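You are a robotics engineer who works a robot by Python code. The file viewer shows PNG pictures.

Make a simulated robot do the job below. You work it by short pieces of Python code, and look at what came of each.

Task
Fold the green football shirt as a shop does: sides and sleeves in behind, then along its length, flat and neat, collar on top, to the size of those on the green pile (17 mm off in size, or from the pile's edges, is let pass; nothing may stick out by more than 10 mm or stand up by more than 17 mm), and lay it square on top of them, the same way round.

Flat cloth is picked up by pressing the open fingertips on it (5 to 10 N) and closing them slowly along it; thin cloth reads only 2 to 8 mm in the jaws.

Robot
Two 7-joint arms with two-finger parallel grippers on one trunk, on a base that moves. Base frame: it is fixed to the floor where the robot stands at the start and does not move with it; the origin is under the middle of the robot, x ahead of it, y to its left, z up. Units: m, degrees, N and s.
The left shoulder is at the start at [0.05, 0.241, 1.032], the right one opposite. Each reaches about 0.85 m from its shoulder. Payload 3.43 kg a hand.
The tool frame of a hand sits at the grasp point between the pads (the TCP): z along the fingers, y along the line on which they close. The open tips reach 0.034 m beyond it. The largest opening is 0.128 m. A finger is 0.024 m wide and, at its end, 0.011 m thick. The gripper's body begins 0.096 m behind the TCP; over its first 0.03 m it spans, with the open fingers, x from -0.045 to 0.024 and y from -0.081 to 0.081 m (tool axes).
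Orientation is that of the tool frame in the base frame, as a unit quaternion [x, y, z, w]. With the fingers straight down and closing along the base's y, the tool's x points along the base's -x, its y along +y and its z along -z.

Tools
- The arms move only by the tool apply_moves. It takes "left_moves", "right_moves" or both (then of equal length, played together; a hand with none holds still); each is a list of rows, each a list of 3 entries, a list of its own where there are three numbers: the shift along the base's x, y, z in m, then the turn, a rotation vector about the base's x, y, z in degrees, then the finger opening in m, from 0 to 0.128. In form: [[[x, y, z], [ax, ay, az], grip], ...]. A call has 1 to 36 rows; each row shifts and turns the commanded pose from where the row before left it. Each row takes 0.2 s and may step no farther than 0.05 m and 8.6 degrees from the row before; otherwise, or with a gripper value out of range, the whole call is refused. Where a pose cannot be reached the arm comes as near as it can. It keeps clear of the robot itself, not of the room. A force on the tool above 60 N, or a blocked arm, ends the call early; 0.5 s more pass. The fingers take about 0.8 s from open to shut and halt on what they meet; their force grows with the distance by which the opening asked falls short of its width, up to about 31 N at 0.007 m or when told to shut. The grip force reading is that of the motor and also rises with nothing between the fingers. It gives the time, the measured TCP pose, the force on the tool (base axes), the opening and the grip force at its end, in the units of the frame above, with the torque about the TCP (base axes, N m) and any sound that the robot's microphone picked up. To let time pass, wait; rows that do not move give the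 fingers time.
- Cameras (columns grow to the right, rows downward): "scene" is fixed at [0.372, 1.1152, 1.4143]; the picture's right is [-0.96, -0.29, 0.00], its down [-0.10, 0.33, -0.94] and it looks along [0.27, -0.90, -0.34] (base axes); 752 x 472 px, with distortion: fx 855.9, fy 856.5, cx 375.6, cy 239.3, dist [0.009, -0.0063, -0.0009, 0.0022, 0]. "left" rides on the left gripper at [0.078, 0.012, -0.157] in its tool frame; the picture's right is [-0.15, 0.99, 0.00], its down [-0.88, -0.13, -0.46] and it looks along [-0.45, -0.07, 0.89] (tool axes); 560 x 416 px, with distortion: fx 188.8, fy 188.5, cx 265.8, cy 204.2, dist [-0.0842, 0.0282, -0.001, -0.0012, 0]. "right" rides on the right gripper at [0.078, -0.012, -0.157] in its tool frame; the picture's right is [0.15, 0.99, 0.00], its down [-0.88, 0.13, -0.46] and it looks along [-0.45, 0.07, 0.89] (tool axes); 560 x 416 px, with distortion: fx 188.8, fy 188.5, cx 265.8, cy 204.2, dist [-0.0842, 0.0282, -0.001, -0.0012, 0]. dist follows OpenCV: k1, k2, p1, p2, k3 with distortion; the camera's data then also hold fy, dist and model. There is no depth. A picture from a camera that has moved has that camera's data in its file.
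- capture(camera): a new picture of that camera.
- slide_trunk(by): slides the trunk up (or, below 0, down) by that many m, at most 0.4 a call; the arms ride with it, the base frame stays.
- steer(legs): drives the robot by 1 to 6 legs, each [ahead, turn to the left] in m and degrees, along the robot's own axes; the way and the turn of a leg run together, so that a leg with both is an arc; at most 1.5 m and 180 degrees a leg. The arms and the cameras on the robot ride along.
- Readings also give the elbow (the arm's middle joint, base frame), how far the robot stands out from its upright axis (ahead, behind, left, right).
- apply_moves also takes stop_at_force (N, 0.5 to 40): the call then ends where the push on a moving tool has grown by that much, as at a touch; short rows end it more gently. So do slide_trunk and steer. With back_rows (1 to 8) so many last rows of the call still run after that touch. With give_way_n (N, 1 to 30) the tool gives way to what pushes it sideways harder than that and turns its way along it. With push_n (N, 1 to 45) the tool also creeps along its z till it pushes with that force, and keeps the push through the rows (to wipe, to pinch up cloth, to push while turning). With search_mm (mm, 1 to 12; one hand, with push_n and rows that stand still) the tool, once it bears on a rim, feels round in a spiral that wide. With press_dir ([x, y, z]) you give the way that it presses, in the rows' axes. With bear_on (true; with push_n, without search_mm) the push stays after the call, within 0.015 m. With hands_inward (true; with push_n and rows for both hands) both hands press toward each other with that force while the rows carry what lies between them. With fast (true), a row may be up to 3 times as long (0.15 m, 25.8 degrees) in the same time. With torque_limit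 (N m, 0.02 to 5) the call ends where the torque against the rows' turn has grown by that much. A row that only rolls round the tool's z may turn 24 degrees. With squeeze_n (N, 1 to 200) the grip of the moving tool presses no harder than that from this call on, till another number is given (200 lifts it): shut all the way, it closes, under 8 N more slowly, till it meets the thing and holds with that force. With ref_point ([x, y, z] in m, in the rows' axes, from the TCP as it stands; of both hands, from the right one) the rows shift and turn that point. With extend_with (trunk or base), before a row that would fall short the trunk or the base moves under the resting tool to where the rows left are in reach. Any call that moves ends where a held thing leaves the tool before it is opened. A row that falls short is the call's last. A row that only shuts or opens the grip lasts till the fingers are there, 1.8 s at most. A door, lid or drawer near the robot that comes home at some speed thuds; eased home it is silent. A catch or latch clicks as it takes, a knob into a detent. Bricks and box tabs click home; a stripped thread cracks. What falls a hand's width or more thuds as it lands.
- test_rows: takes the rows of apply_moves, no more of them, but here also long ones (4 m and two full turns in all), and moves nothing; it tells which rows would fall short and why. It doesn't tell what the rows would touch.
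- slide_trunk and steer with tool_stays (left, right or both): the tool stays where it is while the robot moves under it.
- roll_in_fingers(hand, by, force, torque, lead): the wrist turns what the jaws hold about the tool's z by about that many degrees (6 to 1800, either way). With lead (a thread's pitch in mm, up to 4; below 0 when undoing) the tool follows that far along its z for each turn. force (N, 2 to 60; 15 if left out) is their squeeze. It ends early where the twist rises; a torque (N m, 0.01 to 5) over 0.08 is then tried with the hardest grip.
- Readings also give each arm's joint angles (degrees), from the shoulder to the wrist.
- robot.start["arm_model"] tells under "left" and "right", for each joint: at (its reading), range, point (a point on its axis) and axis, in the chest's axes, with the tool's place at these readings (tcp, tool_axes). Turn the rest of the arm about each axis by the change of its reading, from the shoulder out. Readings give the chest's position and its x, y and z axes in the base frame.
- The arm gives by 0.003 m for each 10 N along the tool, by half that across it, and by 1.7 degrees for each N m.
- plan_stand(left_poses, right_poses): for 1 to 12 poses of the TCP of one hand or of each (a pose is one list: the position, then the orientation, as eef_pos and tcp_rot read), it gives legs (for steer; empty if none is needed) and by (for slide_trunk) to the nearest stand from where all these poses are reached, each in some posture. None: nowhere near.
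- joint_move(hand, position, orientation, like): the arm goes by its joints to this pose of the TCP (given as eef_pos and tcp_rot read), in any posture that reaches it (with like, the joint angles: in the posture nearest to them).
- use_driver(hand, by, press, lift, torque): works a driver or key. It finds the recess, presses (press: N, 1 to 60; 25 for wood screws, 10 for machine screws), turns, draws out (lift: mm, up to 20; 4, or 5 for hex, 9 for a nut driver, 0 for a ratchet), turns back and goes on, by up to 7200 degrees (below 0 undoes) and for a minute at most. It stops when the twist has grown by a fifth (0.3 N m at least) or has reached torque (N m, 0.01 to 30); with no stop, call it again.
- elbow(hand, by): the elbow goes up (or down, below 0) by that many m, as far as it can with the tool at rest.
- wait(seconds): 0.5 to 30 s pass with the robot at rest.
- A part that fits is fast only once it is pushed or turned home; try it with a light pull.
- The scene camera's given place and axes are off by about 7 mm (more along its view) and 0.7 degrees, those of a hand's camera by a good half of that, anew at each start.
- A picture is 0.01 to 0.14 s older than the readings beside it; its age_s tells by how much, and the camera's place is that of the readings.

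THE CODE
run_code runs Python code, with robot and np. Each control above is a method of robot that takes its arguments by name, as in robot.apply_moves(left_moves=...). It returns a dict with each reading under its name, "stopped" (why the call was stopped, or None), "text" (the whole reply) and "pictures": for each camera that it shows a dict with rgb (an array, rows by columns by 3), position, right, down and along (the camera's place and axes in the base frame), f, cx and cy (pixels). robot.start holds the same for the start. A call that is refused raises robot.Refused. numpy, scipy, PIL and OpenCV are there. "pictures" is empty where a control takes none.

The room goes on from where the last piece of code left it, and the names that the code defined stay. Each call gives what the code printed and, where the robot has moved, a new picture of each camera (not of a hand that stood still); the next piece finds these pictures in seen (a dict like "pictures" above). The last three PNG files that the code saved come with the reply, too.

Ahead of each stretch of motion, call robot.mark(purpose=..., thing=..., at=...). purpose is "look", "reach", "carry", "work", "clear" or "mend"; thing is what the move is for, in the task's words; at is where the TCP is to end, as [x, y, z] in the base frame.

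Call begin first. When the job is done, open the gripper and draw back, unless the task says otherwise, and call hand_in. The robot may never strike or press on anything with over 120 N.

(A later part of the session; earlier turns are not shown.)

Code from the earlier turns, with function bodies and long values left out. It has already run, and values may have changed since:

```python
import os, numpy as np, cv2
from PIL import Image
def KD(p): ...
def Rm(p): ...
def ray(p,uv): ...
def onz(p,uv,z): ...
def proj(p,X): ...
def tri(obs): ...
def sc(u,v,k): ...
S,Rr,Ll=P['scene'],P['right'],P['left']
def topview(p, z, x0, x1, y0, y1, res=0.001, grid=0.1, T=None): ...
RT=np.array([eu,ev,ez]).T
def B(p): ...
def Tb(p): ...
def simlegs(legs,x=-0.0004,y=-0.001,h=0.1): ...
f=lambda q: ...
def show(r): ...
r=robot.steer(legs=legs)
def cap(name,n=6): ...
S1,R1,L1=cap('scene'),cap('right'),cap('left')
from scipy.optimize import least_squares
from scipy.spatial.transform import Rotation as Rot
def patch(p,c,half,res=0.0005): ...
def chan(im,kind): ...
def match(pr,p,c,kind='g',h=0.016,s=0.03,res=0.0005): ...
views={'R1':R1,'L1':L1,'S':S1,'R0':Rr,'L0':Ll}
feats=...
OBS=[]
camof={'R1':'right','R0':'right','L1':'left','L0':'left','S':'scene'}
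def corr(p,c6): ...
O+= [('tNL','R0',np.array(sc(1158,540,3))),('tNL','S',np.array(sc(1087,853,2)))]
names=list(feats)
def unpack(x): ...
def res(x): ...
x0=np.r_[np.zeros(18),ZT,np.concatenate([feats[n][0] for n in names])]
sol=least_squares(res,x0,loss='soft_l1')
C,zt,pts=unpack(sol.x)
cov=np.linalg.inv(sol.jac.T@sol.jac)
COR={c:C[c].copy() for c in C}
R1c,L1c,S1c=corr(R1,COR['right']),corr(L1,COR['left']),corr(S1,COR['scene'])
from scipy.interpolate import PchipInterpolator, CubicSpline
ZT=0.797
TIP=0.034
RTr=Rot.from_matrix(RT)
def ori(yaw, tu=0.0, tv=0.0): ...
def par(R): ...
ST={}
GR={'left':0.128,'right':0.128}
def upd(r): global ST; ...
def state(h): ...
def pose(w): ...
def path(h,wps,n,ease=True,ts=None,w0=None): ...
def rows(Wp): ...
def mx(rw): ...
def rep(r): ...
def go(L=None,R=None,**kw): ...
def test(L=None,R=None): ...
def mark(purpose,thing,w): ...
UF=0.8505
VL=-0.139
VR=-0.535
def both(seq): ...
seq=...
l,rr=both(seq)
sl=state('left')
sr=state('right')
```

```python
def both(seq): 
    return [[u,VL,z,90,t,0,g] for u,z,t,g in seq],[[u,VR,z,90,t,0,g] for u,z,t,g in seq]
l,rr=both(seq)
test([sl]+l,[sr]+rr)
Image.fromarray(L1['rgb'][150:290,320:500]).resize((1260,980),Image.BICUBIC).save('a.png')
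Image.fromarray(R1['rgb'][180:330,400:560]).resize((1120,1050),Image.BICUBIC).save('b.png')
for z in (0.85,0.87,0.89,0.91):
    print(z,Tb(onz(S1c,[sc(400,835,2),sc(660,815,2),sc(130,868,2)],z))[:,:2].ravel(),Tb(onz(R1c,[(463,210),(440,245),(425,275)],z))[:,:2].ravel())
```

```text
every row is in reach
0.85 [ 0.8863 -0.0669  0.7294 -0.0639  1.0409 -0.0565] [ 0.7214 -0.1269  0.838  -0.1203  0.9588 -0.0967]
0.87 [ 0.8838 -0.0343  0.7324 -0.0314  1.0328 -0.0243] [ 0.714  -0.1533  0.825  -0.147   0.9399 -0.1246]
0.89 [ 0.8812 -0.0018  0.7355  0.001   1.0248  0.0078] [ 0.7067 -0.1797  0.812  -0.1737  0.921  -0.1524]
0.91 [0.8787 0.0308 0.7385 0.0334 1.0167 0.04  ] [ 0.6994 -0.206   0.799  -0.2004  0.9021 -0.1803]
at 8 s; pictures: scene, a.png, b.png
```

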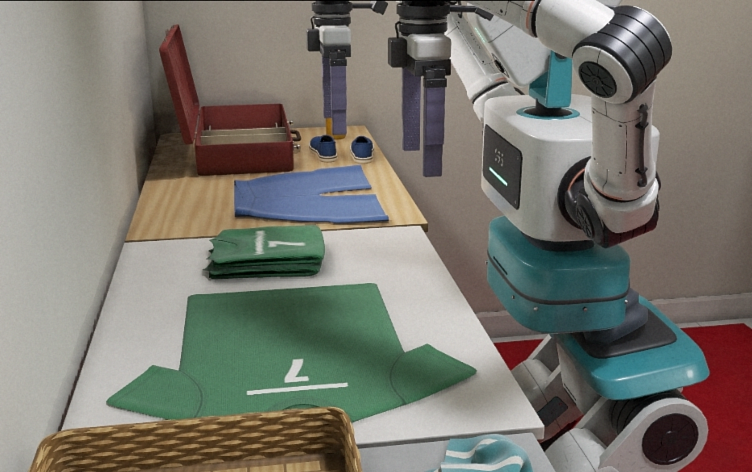

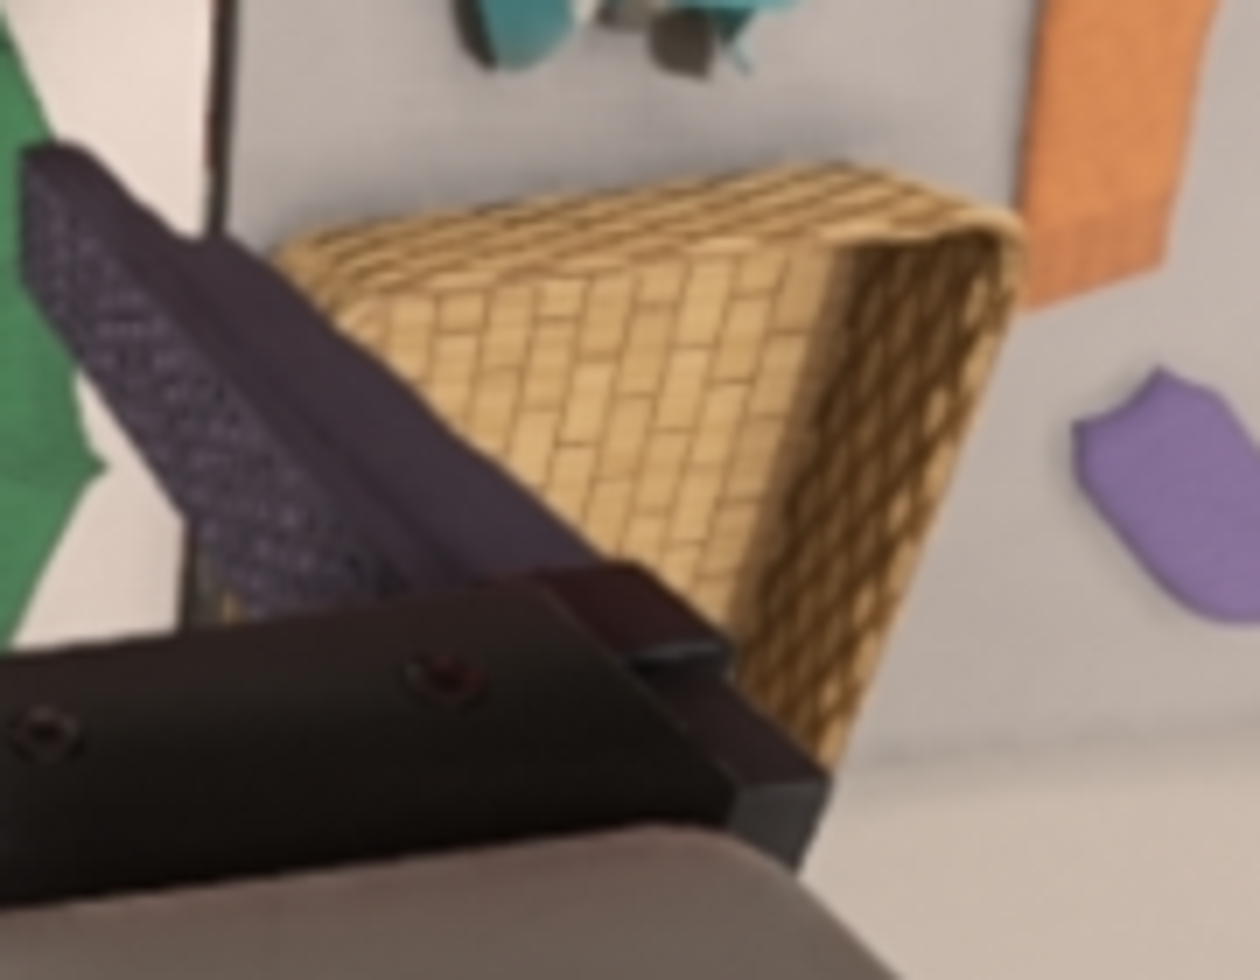

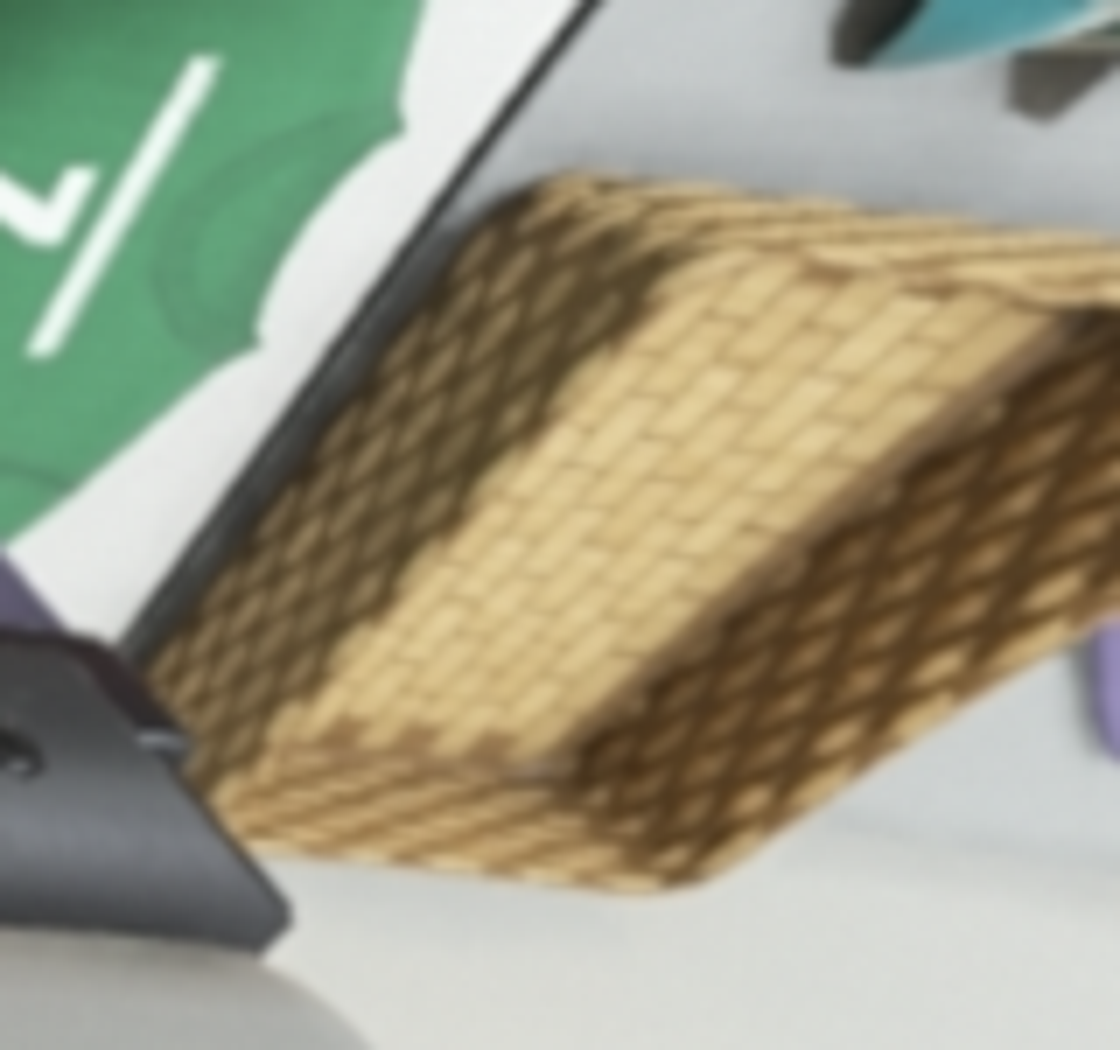

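```python
G0=0.042
wl=[UF,VL,ZT+0.018,90,0,0,G0]; wr=[UF,VR,ZT+0.018,90,0,0,G0]
L=path('left',[[0.79,-0.165,0.93,105,0,0,0.06],wl],16,ts=[0.68,1]); R=path('right',[[0.81,-0.555,0.925,105,0,0,0.06],wr],16,ts=[0.68,1])
print(mx(rows(L)),mx(rows(R)))
if max(mx(rows(L))[1],mx(rows(R))[1])>8.5:
    L=path('left',[[0.79,-0.165,0.93,105,0,0,0.06],wl],18,ts=[0.68,1]); R=path('right',[[0.81,-0.555,0.925,105,0,0,0.06],wr],18,ts=[0.68,1]); print(mx(rows(L)),mx(rows(R)))
mark('reach','green football shirt',wl)
r=go(L,R)
```

```text
(np.float64(0.0348), np.float64(10.04)) (np.float64(0.028), np.float64(10.01))
(np.float64(0.0306), np.float64(8.84)) (np.float64(0.0247), np.float64(8.81))
Traceback (most recent call last):
  File "code13", line 9, in <module>
    r=go(L,R)
  File "code11", line 50, in go
    r=robot.apply_moves(**a,**kw)
Refused: row 3 steps farther than a row can; nothing moved
at 8 s; pictures: scene
```

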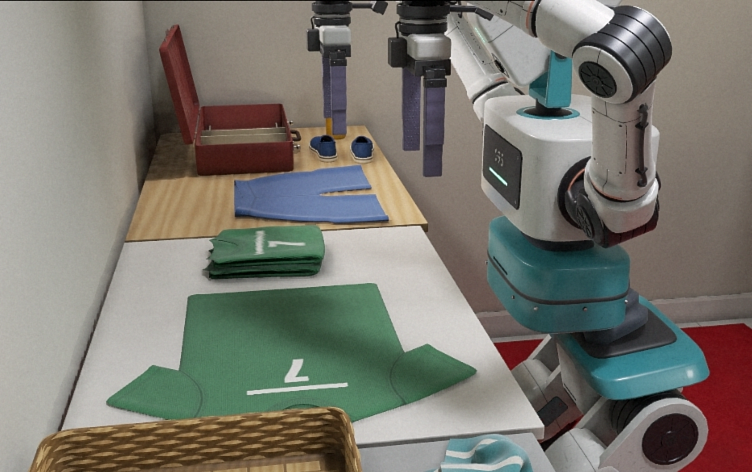

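```python
L=path('left',[[0.79,-0.165,0.93,109,0,0,0.06],wl],18,ts=[0.68,1]); R=path('right',[[0.81,-0.555,0.925,109,0,0,0.06],wr],18,ts=[0.68,1]); print(mx(rows(L)),mx(rows(R)))
mark('reach','green football shirt',wl)
r=go(L,R)
def capc(n,k=6): return corr(cap(n,k),COR[n])
def big(p,f,box=None,k=3):
    im=p['rgb'] if box is None else p['rgb'][box[1]:box[3],box[0]:box[2]]
    Image.fromarray(im).resize((im.shape[1]*k,im.shape[0]*k),Image.BICUBIC).save(f)
L2,R2=cap('left'),cap('right')
Image.fromarray(topview(corr(L2,COR['left']),ZT+0.002,0.6,1.06,-0.4,-0.04,res=0.0004,grid=0.02,T=B)).save('a.png')
Image.fromarray(topview(corr(R2,COR['right']),ZT+0.002,0.6,1.0,-0.8,-0.4,res=0.0004,grid=0.02,T=B)).save('b.png')
```

```text
(np.float64(0.0306), np.float64(7.89)) (np.float64(0.0247), np.float64(7.86))
stopped None t 12.0 base [0.4295, -0.3159, 25.2] chest z 1.0315
  left [ 0.8509 -0.1386  0.8149] [90.1 -0.3 -0. ] F [ 0.2 -0.2 -0.4] w 0.0439 gf 0.1 q [105.5, 34.4, -112.3, 54.5, 108.3, -87.1, -72.8] elb [ 0.56 -0.07  1.1 ]
  right [ 0.8511 -0.5344  0.8141] [90.  -0.1 -0.2] F [-1.   1.8  1.3] w 0.0439 gf 0.1 q [108.8, -0.6, -126.7, 43.9, -50.1, 80.9, -55.2] elb [ 0.6  -0.69  1.12]
  >> ["left joints allow a turn about the tool's z of: [100.0, -250.0]", "right joints allow a turn about the tool's z of: [230.0, -120.0]"]
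at 12 s; pictures: scene, right, left, a.png, b.png
```

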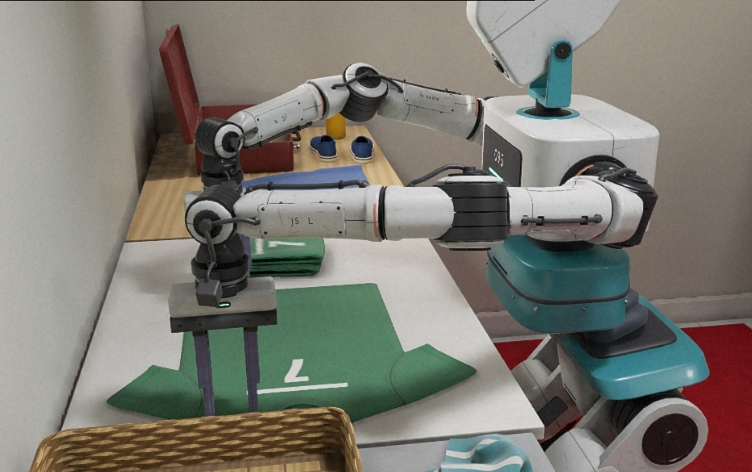

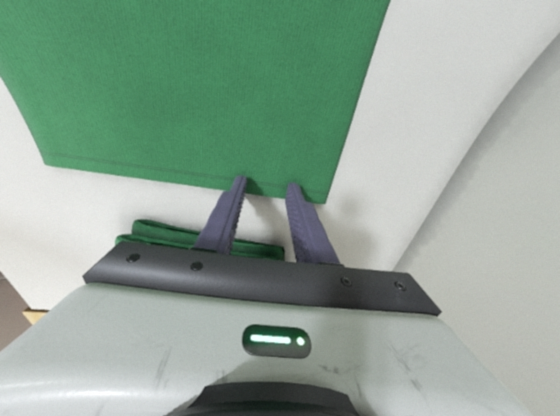

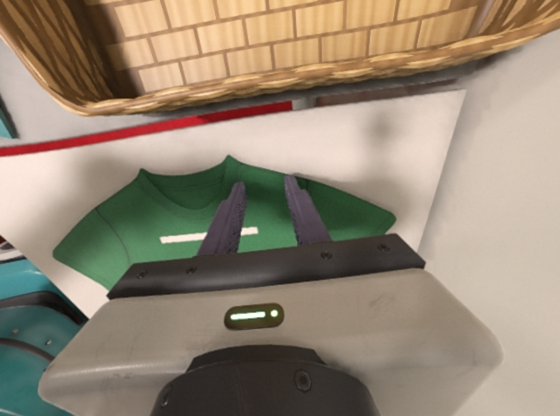

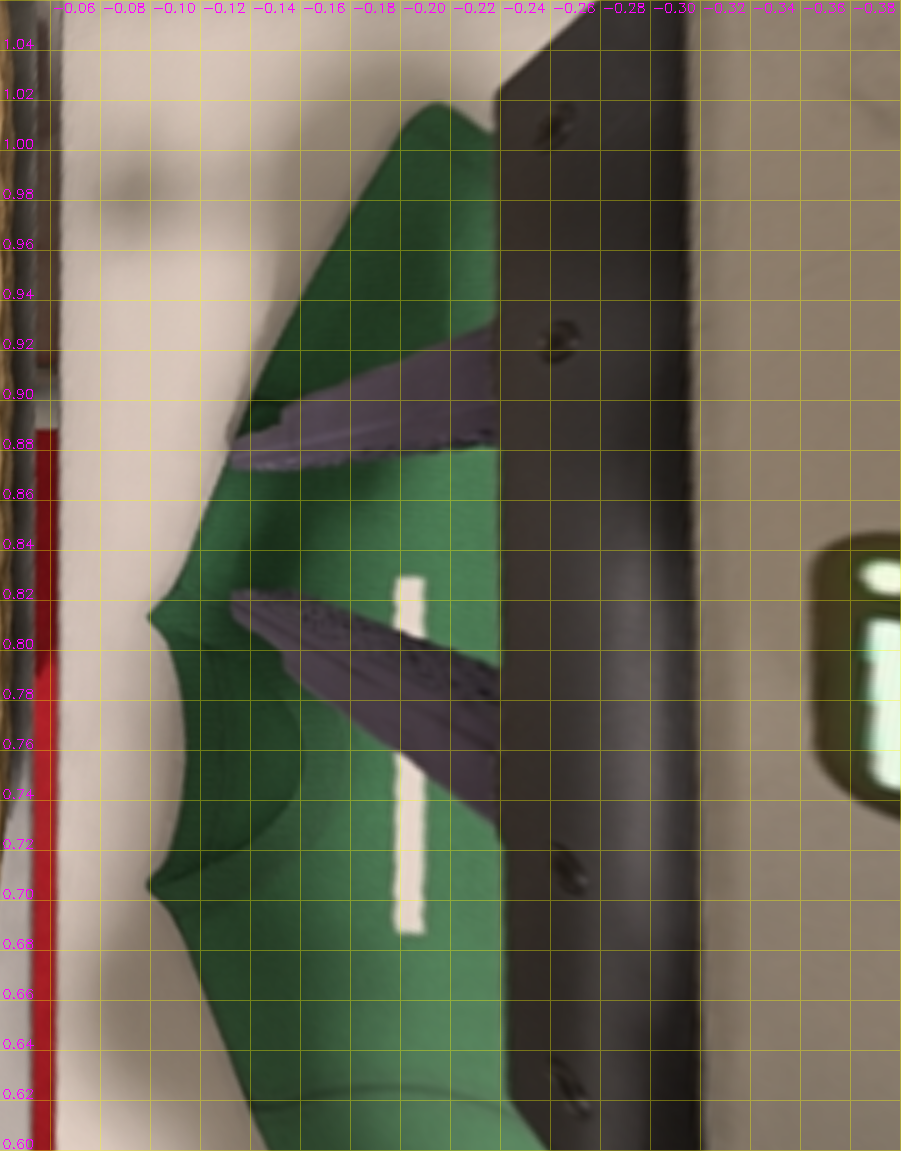

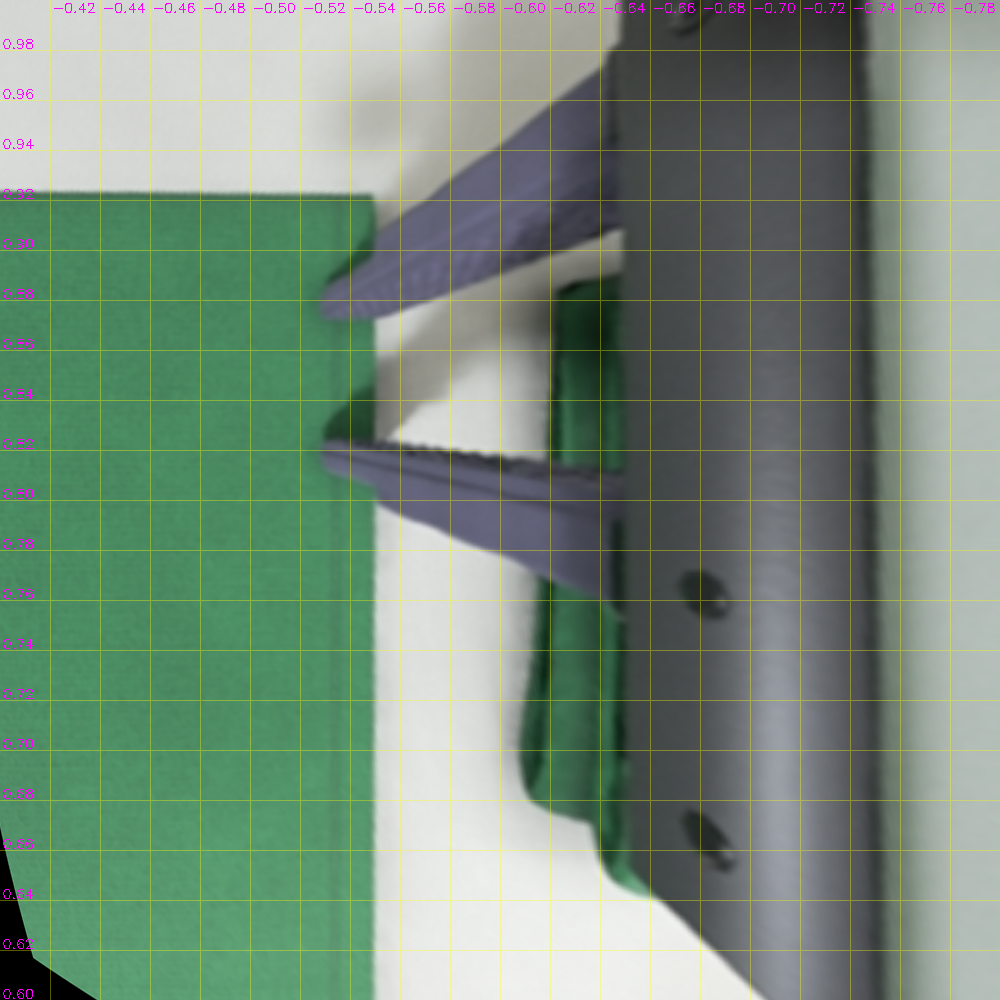

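```python
def lin(h,d,n,hold=0,g=None):
    w=state(h); out=[w.copy()]
    for i in range(n):
        w=w.copy(); w[:len(d)]+=np.array(d)/n
        out.append(w)
    out+= [w.copy() for i in range(hold)]
    return np.array(out)
mark('reach','green football shirt',[UF,VL,ZT,90,0,0,G0])
r=go(lin('left',[-0.001,0,-0.008],2,5),lin('right',[-0.001,0,-0.008],2,5),push_n=7)
```

```text
stopped None t 14.1 base [0.4295, -0.3159, 25.2] chest z 1.0315
  left [ 0.8499 -0.1393  0.8014] [90.1  0.1 -0.2] F [-1.3  0.6  7.2] w 0.0432 gf 0.1 q [104.1, 35.2, -111.9, 56.0, 107.4, -85.3, -72.1] elb [ 0.56 -0.06  1.09]
  right [ 0.8494 -0.535   0.8028] [89.9  0.2 -0. ] F [0.7 1.3 5.5] w 0.0429 gf 0.0 q [108.4, 0.2, -127.0, 46.2, -50.8, 78.7, -54.1] elb [ 0.6  -0.7   1.12]
  >> ["left joints allow a turn about the tool's z of: [100.0, -250.0]", "right joints allow a turn about the tool's z of: [230.0, -120.0]"]
at 14 s; pictures: scene, right, left
```

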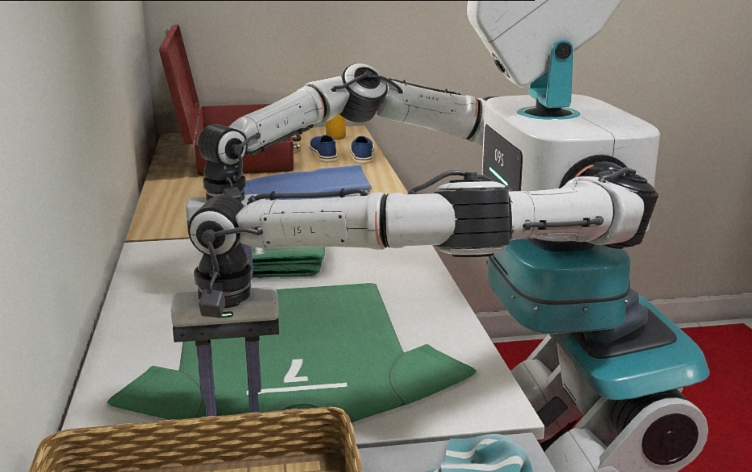

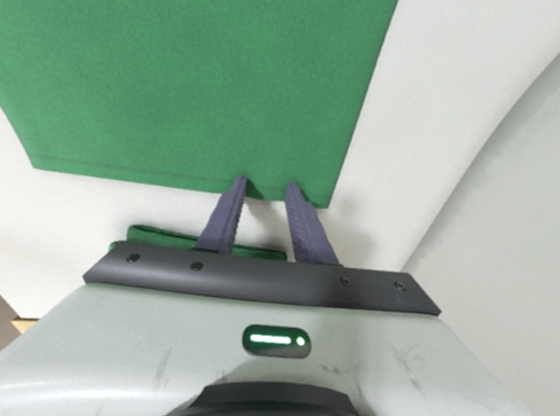

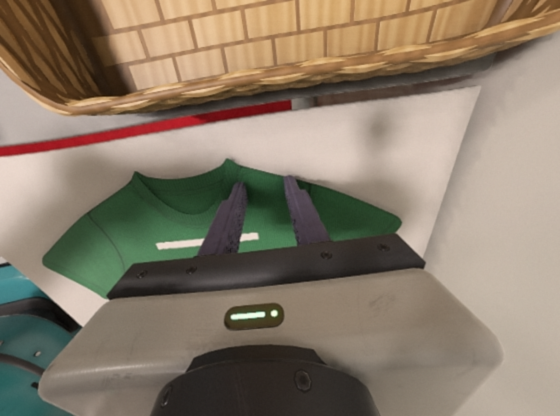

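```python
def grips(h,gs):
    w=state(h); out=[w.copy()]
    for g in gs:
        w=w.copy(); w[6]=g; out.append(w)
    return np.array(out)
gs=[0.042,0.037,0.032,0.027,0.022,0.017,0.012,0.0,0.0,0.0]
mark('work','green football shirt',state('left'))
r=go(grips('left',gs),grips('right',gs),push_n=7)
L3,R3=cap('left'),cap('right')
big(L3,'a.png',(150,120,400,280),5); big(R3,'b.png',(150,120,400,280),5)
```

```text
stopped None t 23.0 base [0.4295, -0.3159, 25.2] chest z 1.0315
  left [ 0.8493 -0.1393  0.8015] [90.1 -0.   0. ] F [-1.8  0.5  7.2] w 0.0047 gf 8.7 q [103.9, 35.2, -111.4, 56.1, 106.9, -85.6, -71.8] elb [ 0.56 -0.06  1.09]
  right [ 0.8492 -0.5349  0.8029] [90. -0.  0.] F [-0.4 -0.3  6.4] w 0.0042 gf 10.8 q [108.1, 0.2, -126.6, 45.8, -51.1, 79.1, -54.3] elb [ 0.6  -0.7   1.12]
  >> ["left joints allow a turn about the tool's z of: [100.0, -250.0]", "right joints allow a turn about the tool's z of: [230.0, -120.0]"]
at 23 s; pictures: scene, right, left, a.png, b.png
```

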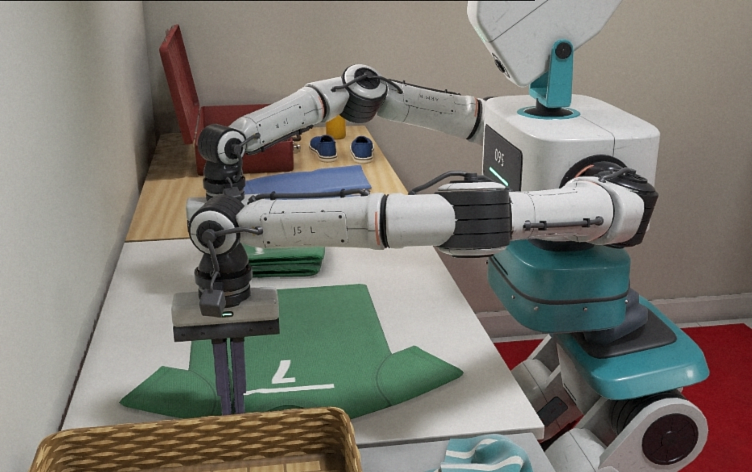

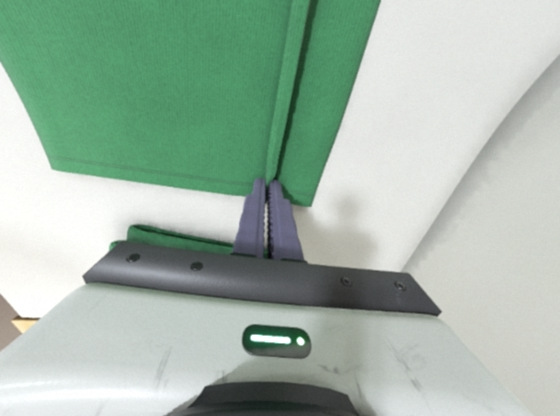

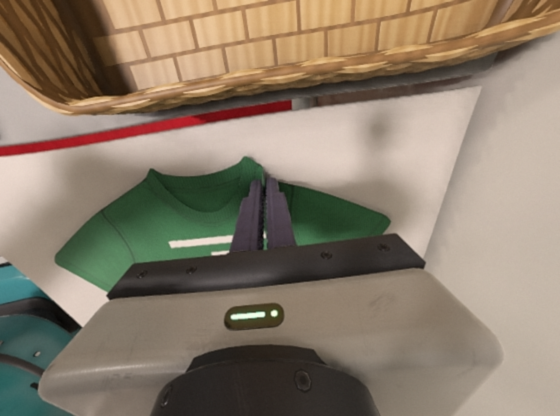

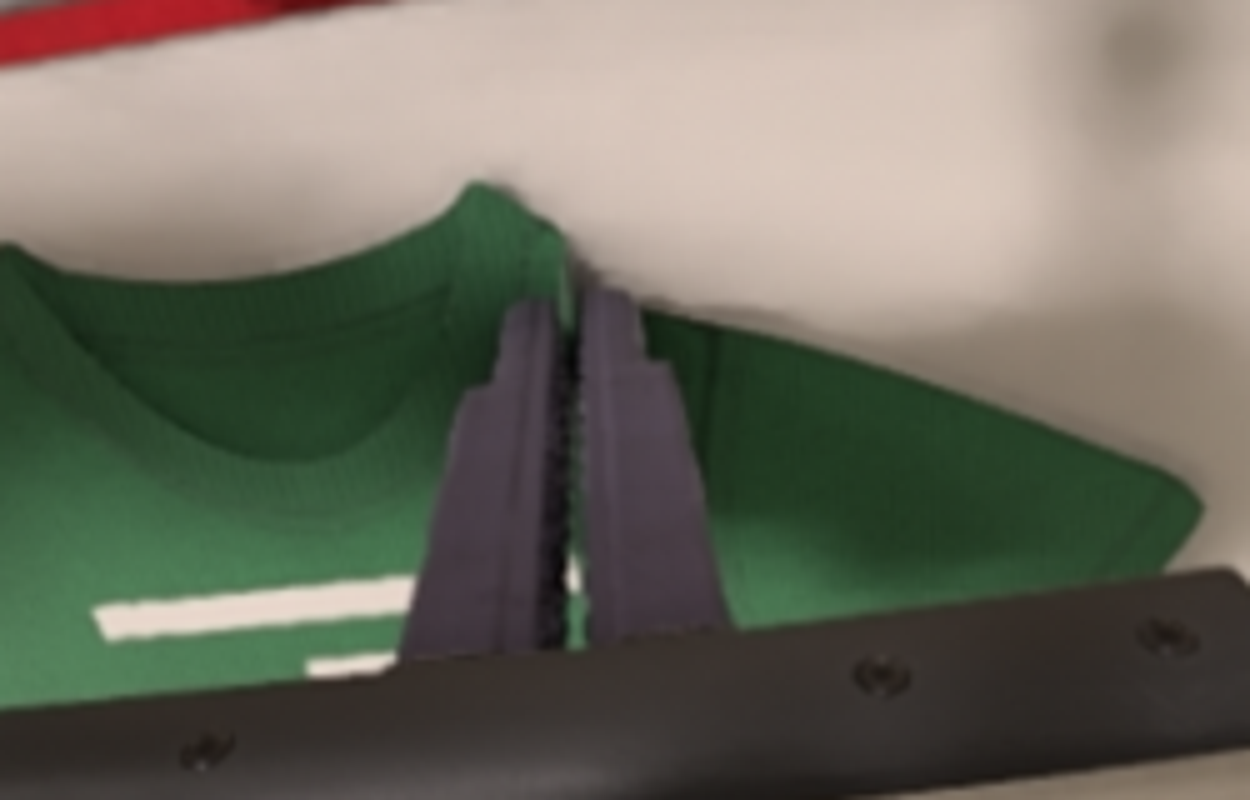

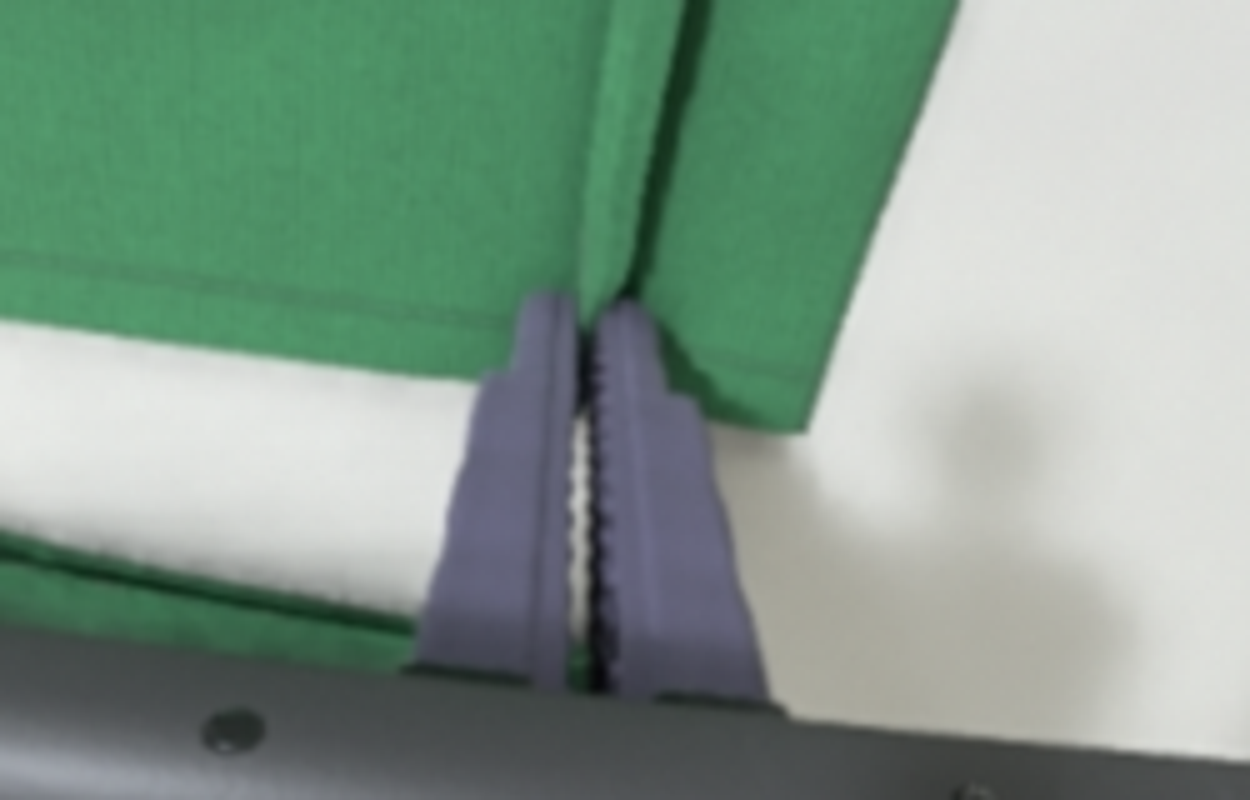

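```python
ZT=0.800
def pair(seq,n,ts=None,**k):
    l,rr=both(seq); return path('left',l,n,ts=ts,**k),path('right',rr,n,ts=ts,**k)
L,R=pair([(0.850,0.85,4,0),(0.865,0.95,20,0)],10)
print(mx(rows(L)))
mark('work','green football shirt',[0.985,VL,1.165,90,62,0,0])
r=go(L,R)
big(cap('scene',3),'a.png',(60,150,520,460),3)
```

```text
(np.float64(0.0202), np.float64(3.39))
stopped None t 25.5 base [0.4295, -0.3159, 25.2] chest z 1.0315
  left [ 0.8651 -0.1385  0.9454] [89.9 19.9 -0.1] F [-0.3  0.7 -0.4] w 0.0044 gf 8.7 q [120.1, 45.8, -107.5, 74.9, 99.6, -82.1, -62.7] elb [ 0.5  -0.02  1.14]
  right [ 0.8651 -0.535   0.947 ] [90.  20.   0.1] F [-1.6  0.6 -0.4] w 0.0042 gf 10.8 q [127.0, 8.9, -121.1, 67.1, -62.1, 72.1, -41.0] elb [ 0.55 -0.74  1.21]
  >> ["left joints allow a turn about the tool's z of: [110.0, -240.0]", "right joints allow a turn about the tool's z of: [220.0, -130.0]"]
at 26 s; pictures: scene, right, left, a.png
```

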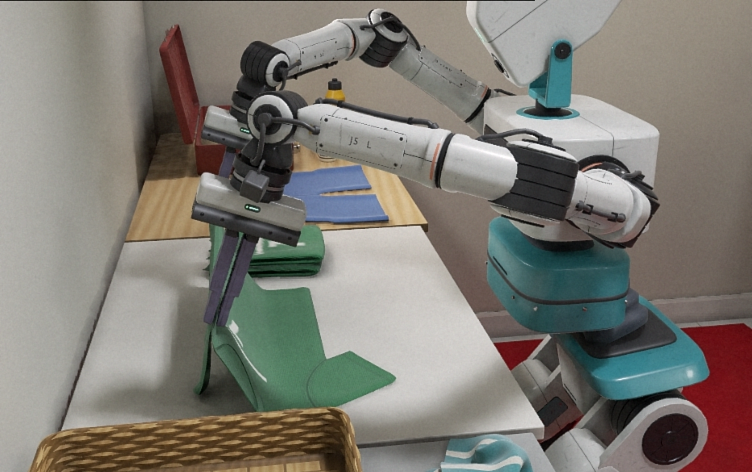

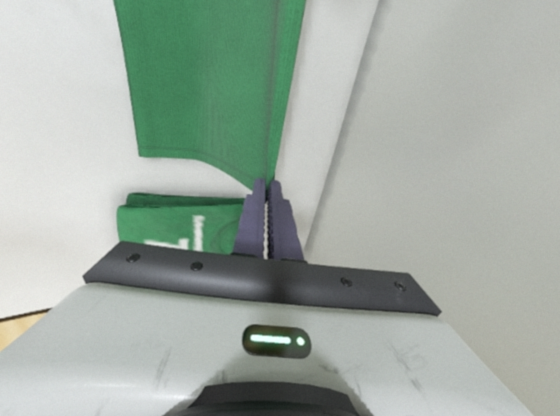

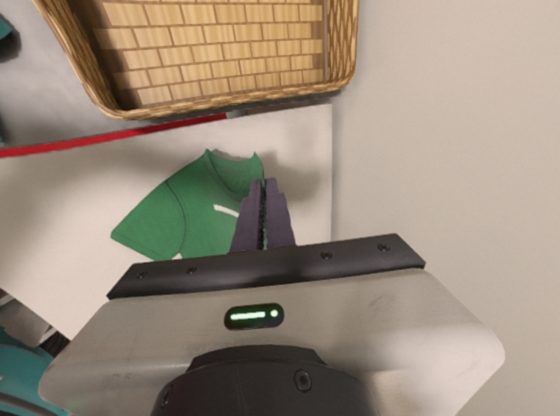

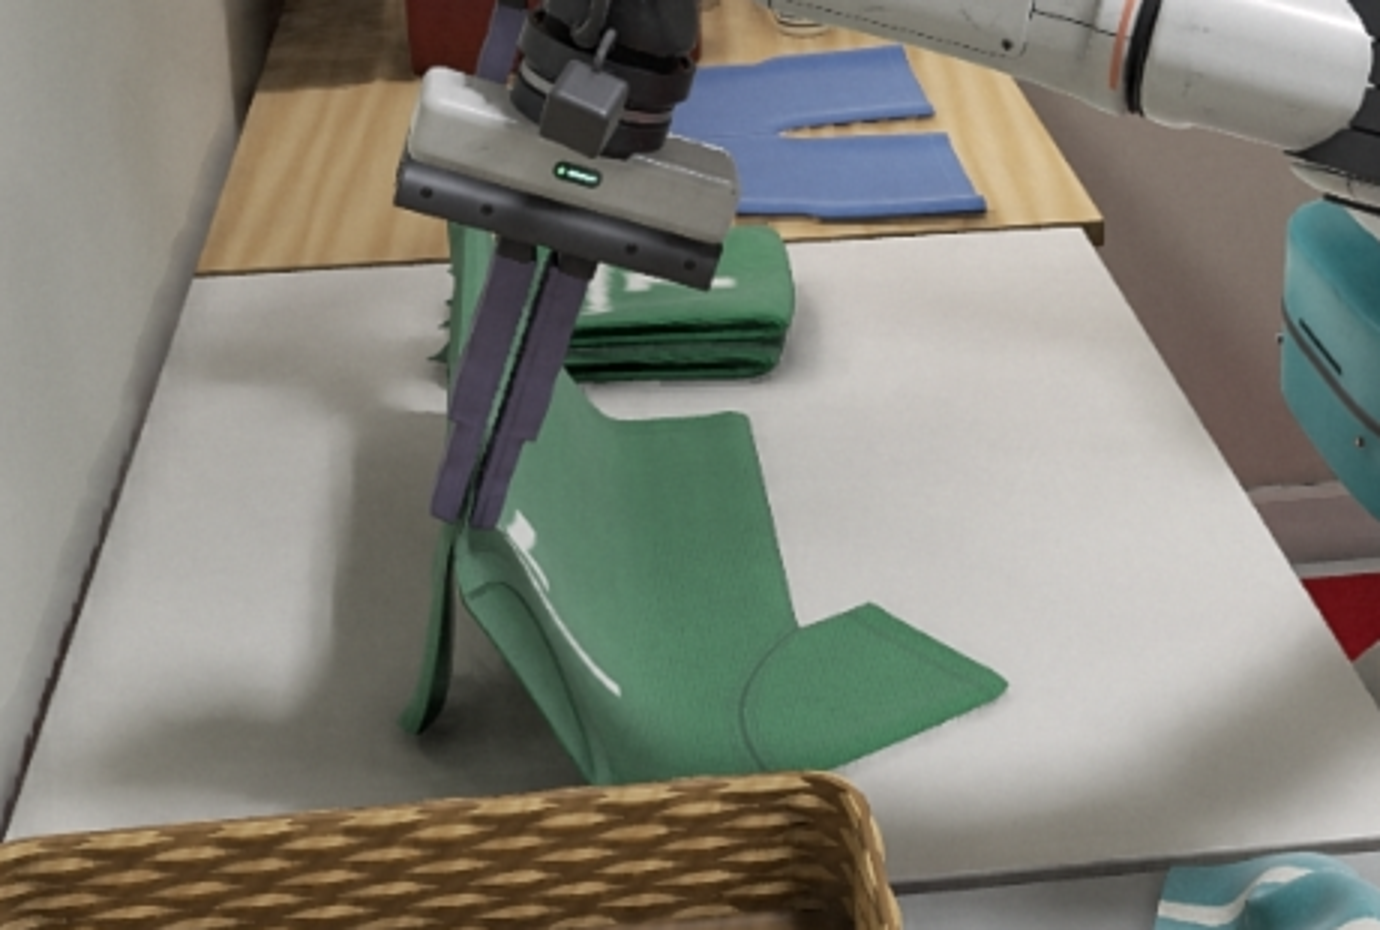

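```python
L,R=pair([(0.90,1.07,42,0),(0.975,1.155,60,0)],16)
print(mx(rows(L)))
mark('work','green football shirt',[0.975,VL,1.155,90,60,0,0])
r=go(L,R)
big(cap('scene',3),'a.png',(60,50,520,460),2)
```

```text
(np.float64(0.0173), np.float64(3.09))
stopped None t 29.4 base [0.4295, -0.316, 25.2] chest z 1.0316
  left [ 0.9748 -0.1395  1.1551] [90.1 60.2  0.5] F [-0.5 -0.8 -0.2] w 0.0044 gf 7.7 q [127.5, 44.6, -102.1, 72.2, 81.3, -59.0, -58.2] elb [ 0.49 -0.02  1.17]
  right [ 0.9751 -0.5347  1.1548] [90.2 60.2 -0. ] F [-4.6  0.6 -0.4] w 0.0039 gf 10.6 q [139.2, 6.3, -125.9, 63.9, -83.5, 52.1, -31.2] elb [ 0.51 -0.73  1.26]
  >> ["left joints allow a turn about the tool's z of: [110.0, -230.0]", "right joints allow a turn about the tool's z of: [210.0, -140.0]"]
at 30 s; pictures: scene, right, left, a.png
```

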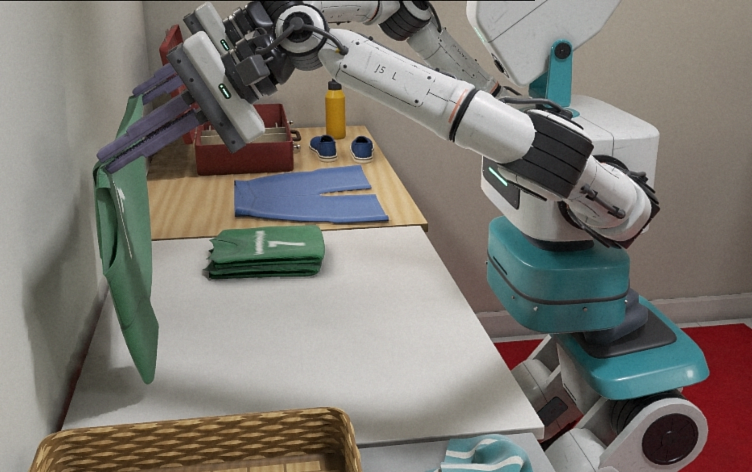

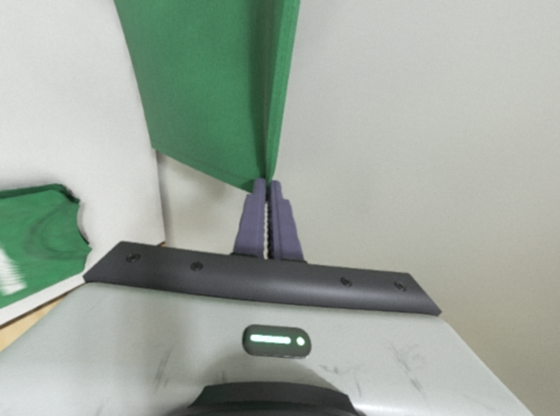

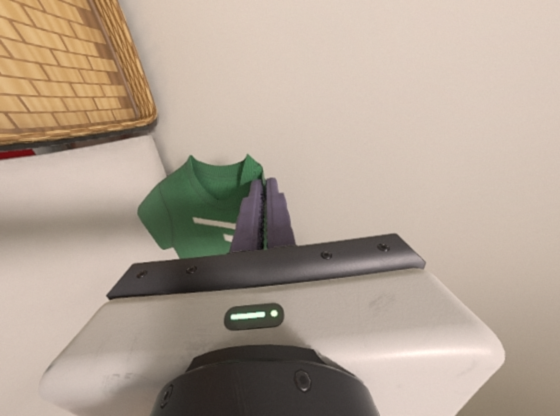

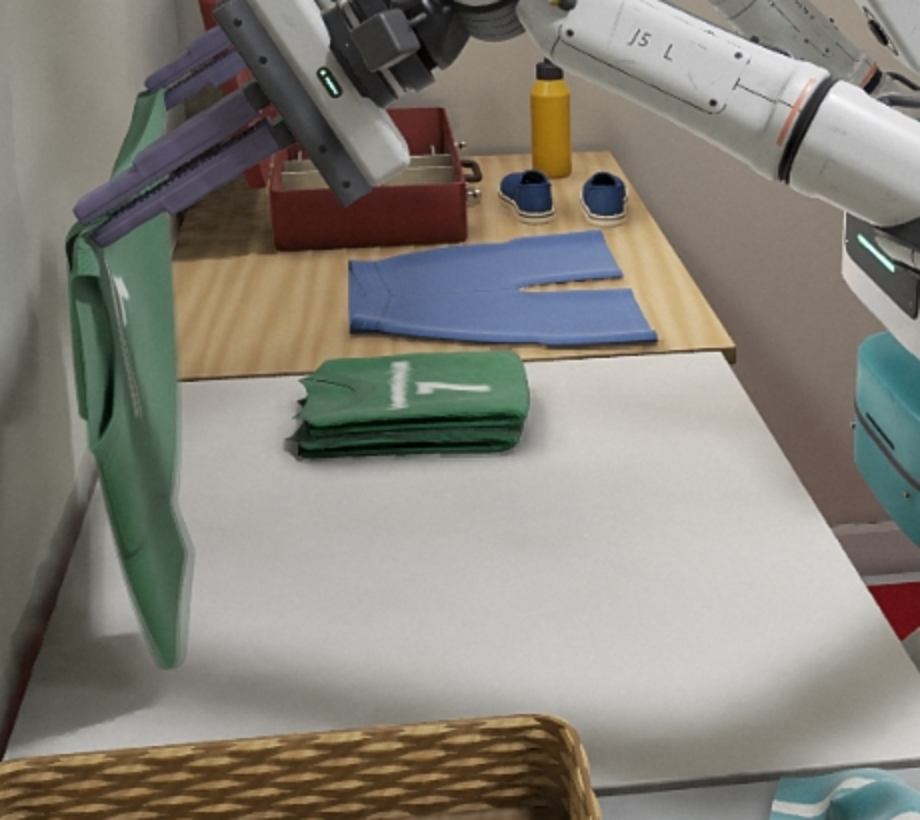

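```python
seq=[(0.925,1.122,56,0),(0.82,1.015,48,0),(0.715,0.90,35,0),(0.635,0.828,22,0),(0.585,0.809,15,0)]
L,R=pair(seq,32)
print(mx(rows(L)))
t=test(L,R)
if 'every row' in t['text']:
    mark('work','green football shirt',L[-1])
    r=go(L[:11],R[:11]) if False else go(L,R)
    S4=cap('scene',3); big(S4,'a.png',(100,200,540,460),3)
```

```text
(np.float64(0.0181), np.float64(2.22))
every row is in reach
stopped None t 37.1 base [0.4295, -0.3159, 25.2] chest z 1.0315
  left [ 0.5856 -0.1392  0.8091] [90.2 14.8 -0.1] F [0.8 0.6 0.4] w 0.0044 gf 7.5 q [120.1, 91.0, -109.7, 142.0, 86.4, -87.4, -38.6] elb [0.32 0.08 1.03]
  right [ 0.585  -0.5347  0.8093] [89.8 14.9  0. ] F [ 0.4 -0.2  2.1] w 0.0039 gf 10.4 q [135.3, 16.9, -119.7, 133.1, -79.8, 56.6, 15.7] elb [ 0.52 -0.78  1.24]
  >> ["left joints allow a turn about the tool's z of: [130.0, -210.0]", "right joints allow a turn about the tool's z of: [210.0, -190.0]"]
at 37 s; pictures: scene, right, left, a.png
```

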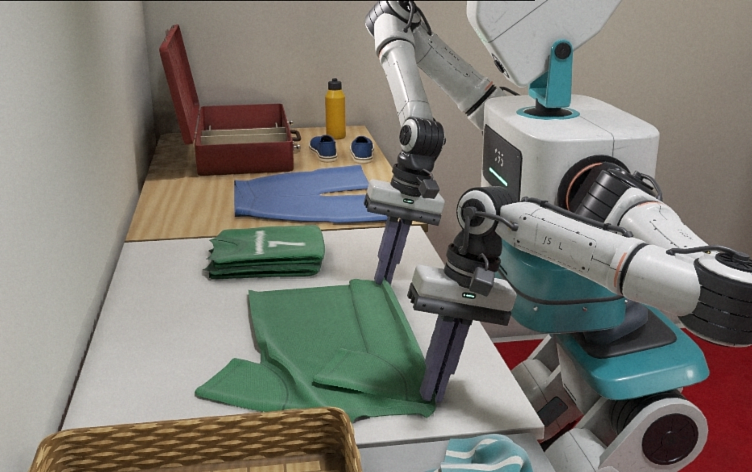

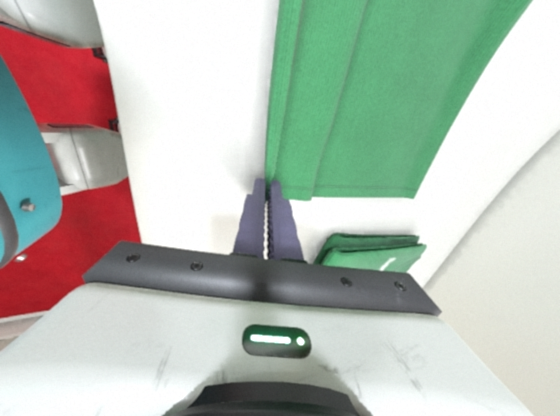

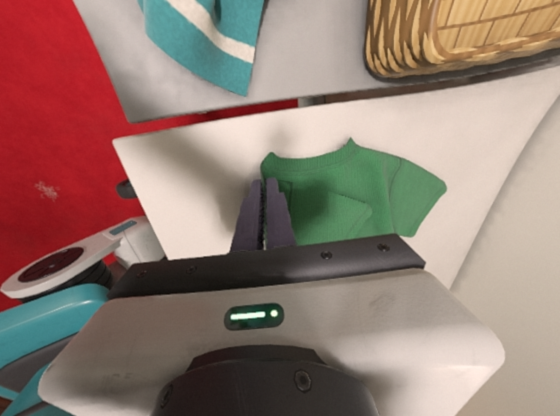

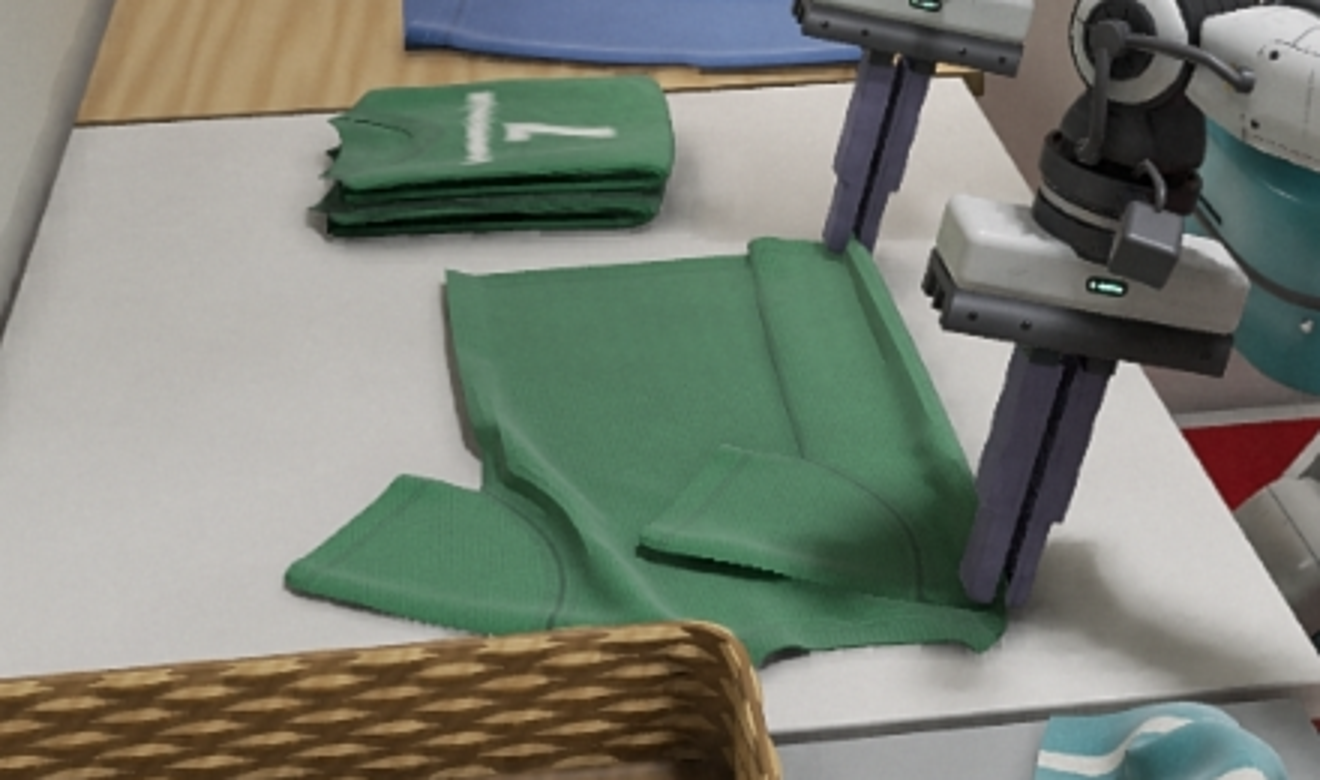

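```python
S4,L4,R4=cap('scene'),cap('left'),cap('right')
def tv(p,name,f,z=None,box=(0.5,1.0,-0.62,-0.04),res=0.0005,grid=0.05):
    Image.fromarray(topview(corr(p,COR[name]),ZT+0.003 if z is None else z,*box,res=res,grid=grid,T=B)).save(f)
tv(S4,'scene','a.png'); tv(R4,'right','b.png'); tv(L4,'left','c.png')
```

```text
at 37 s; pictures: a.png, b.png, c.png
```

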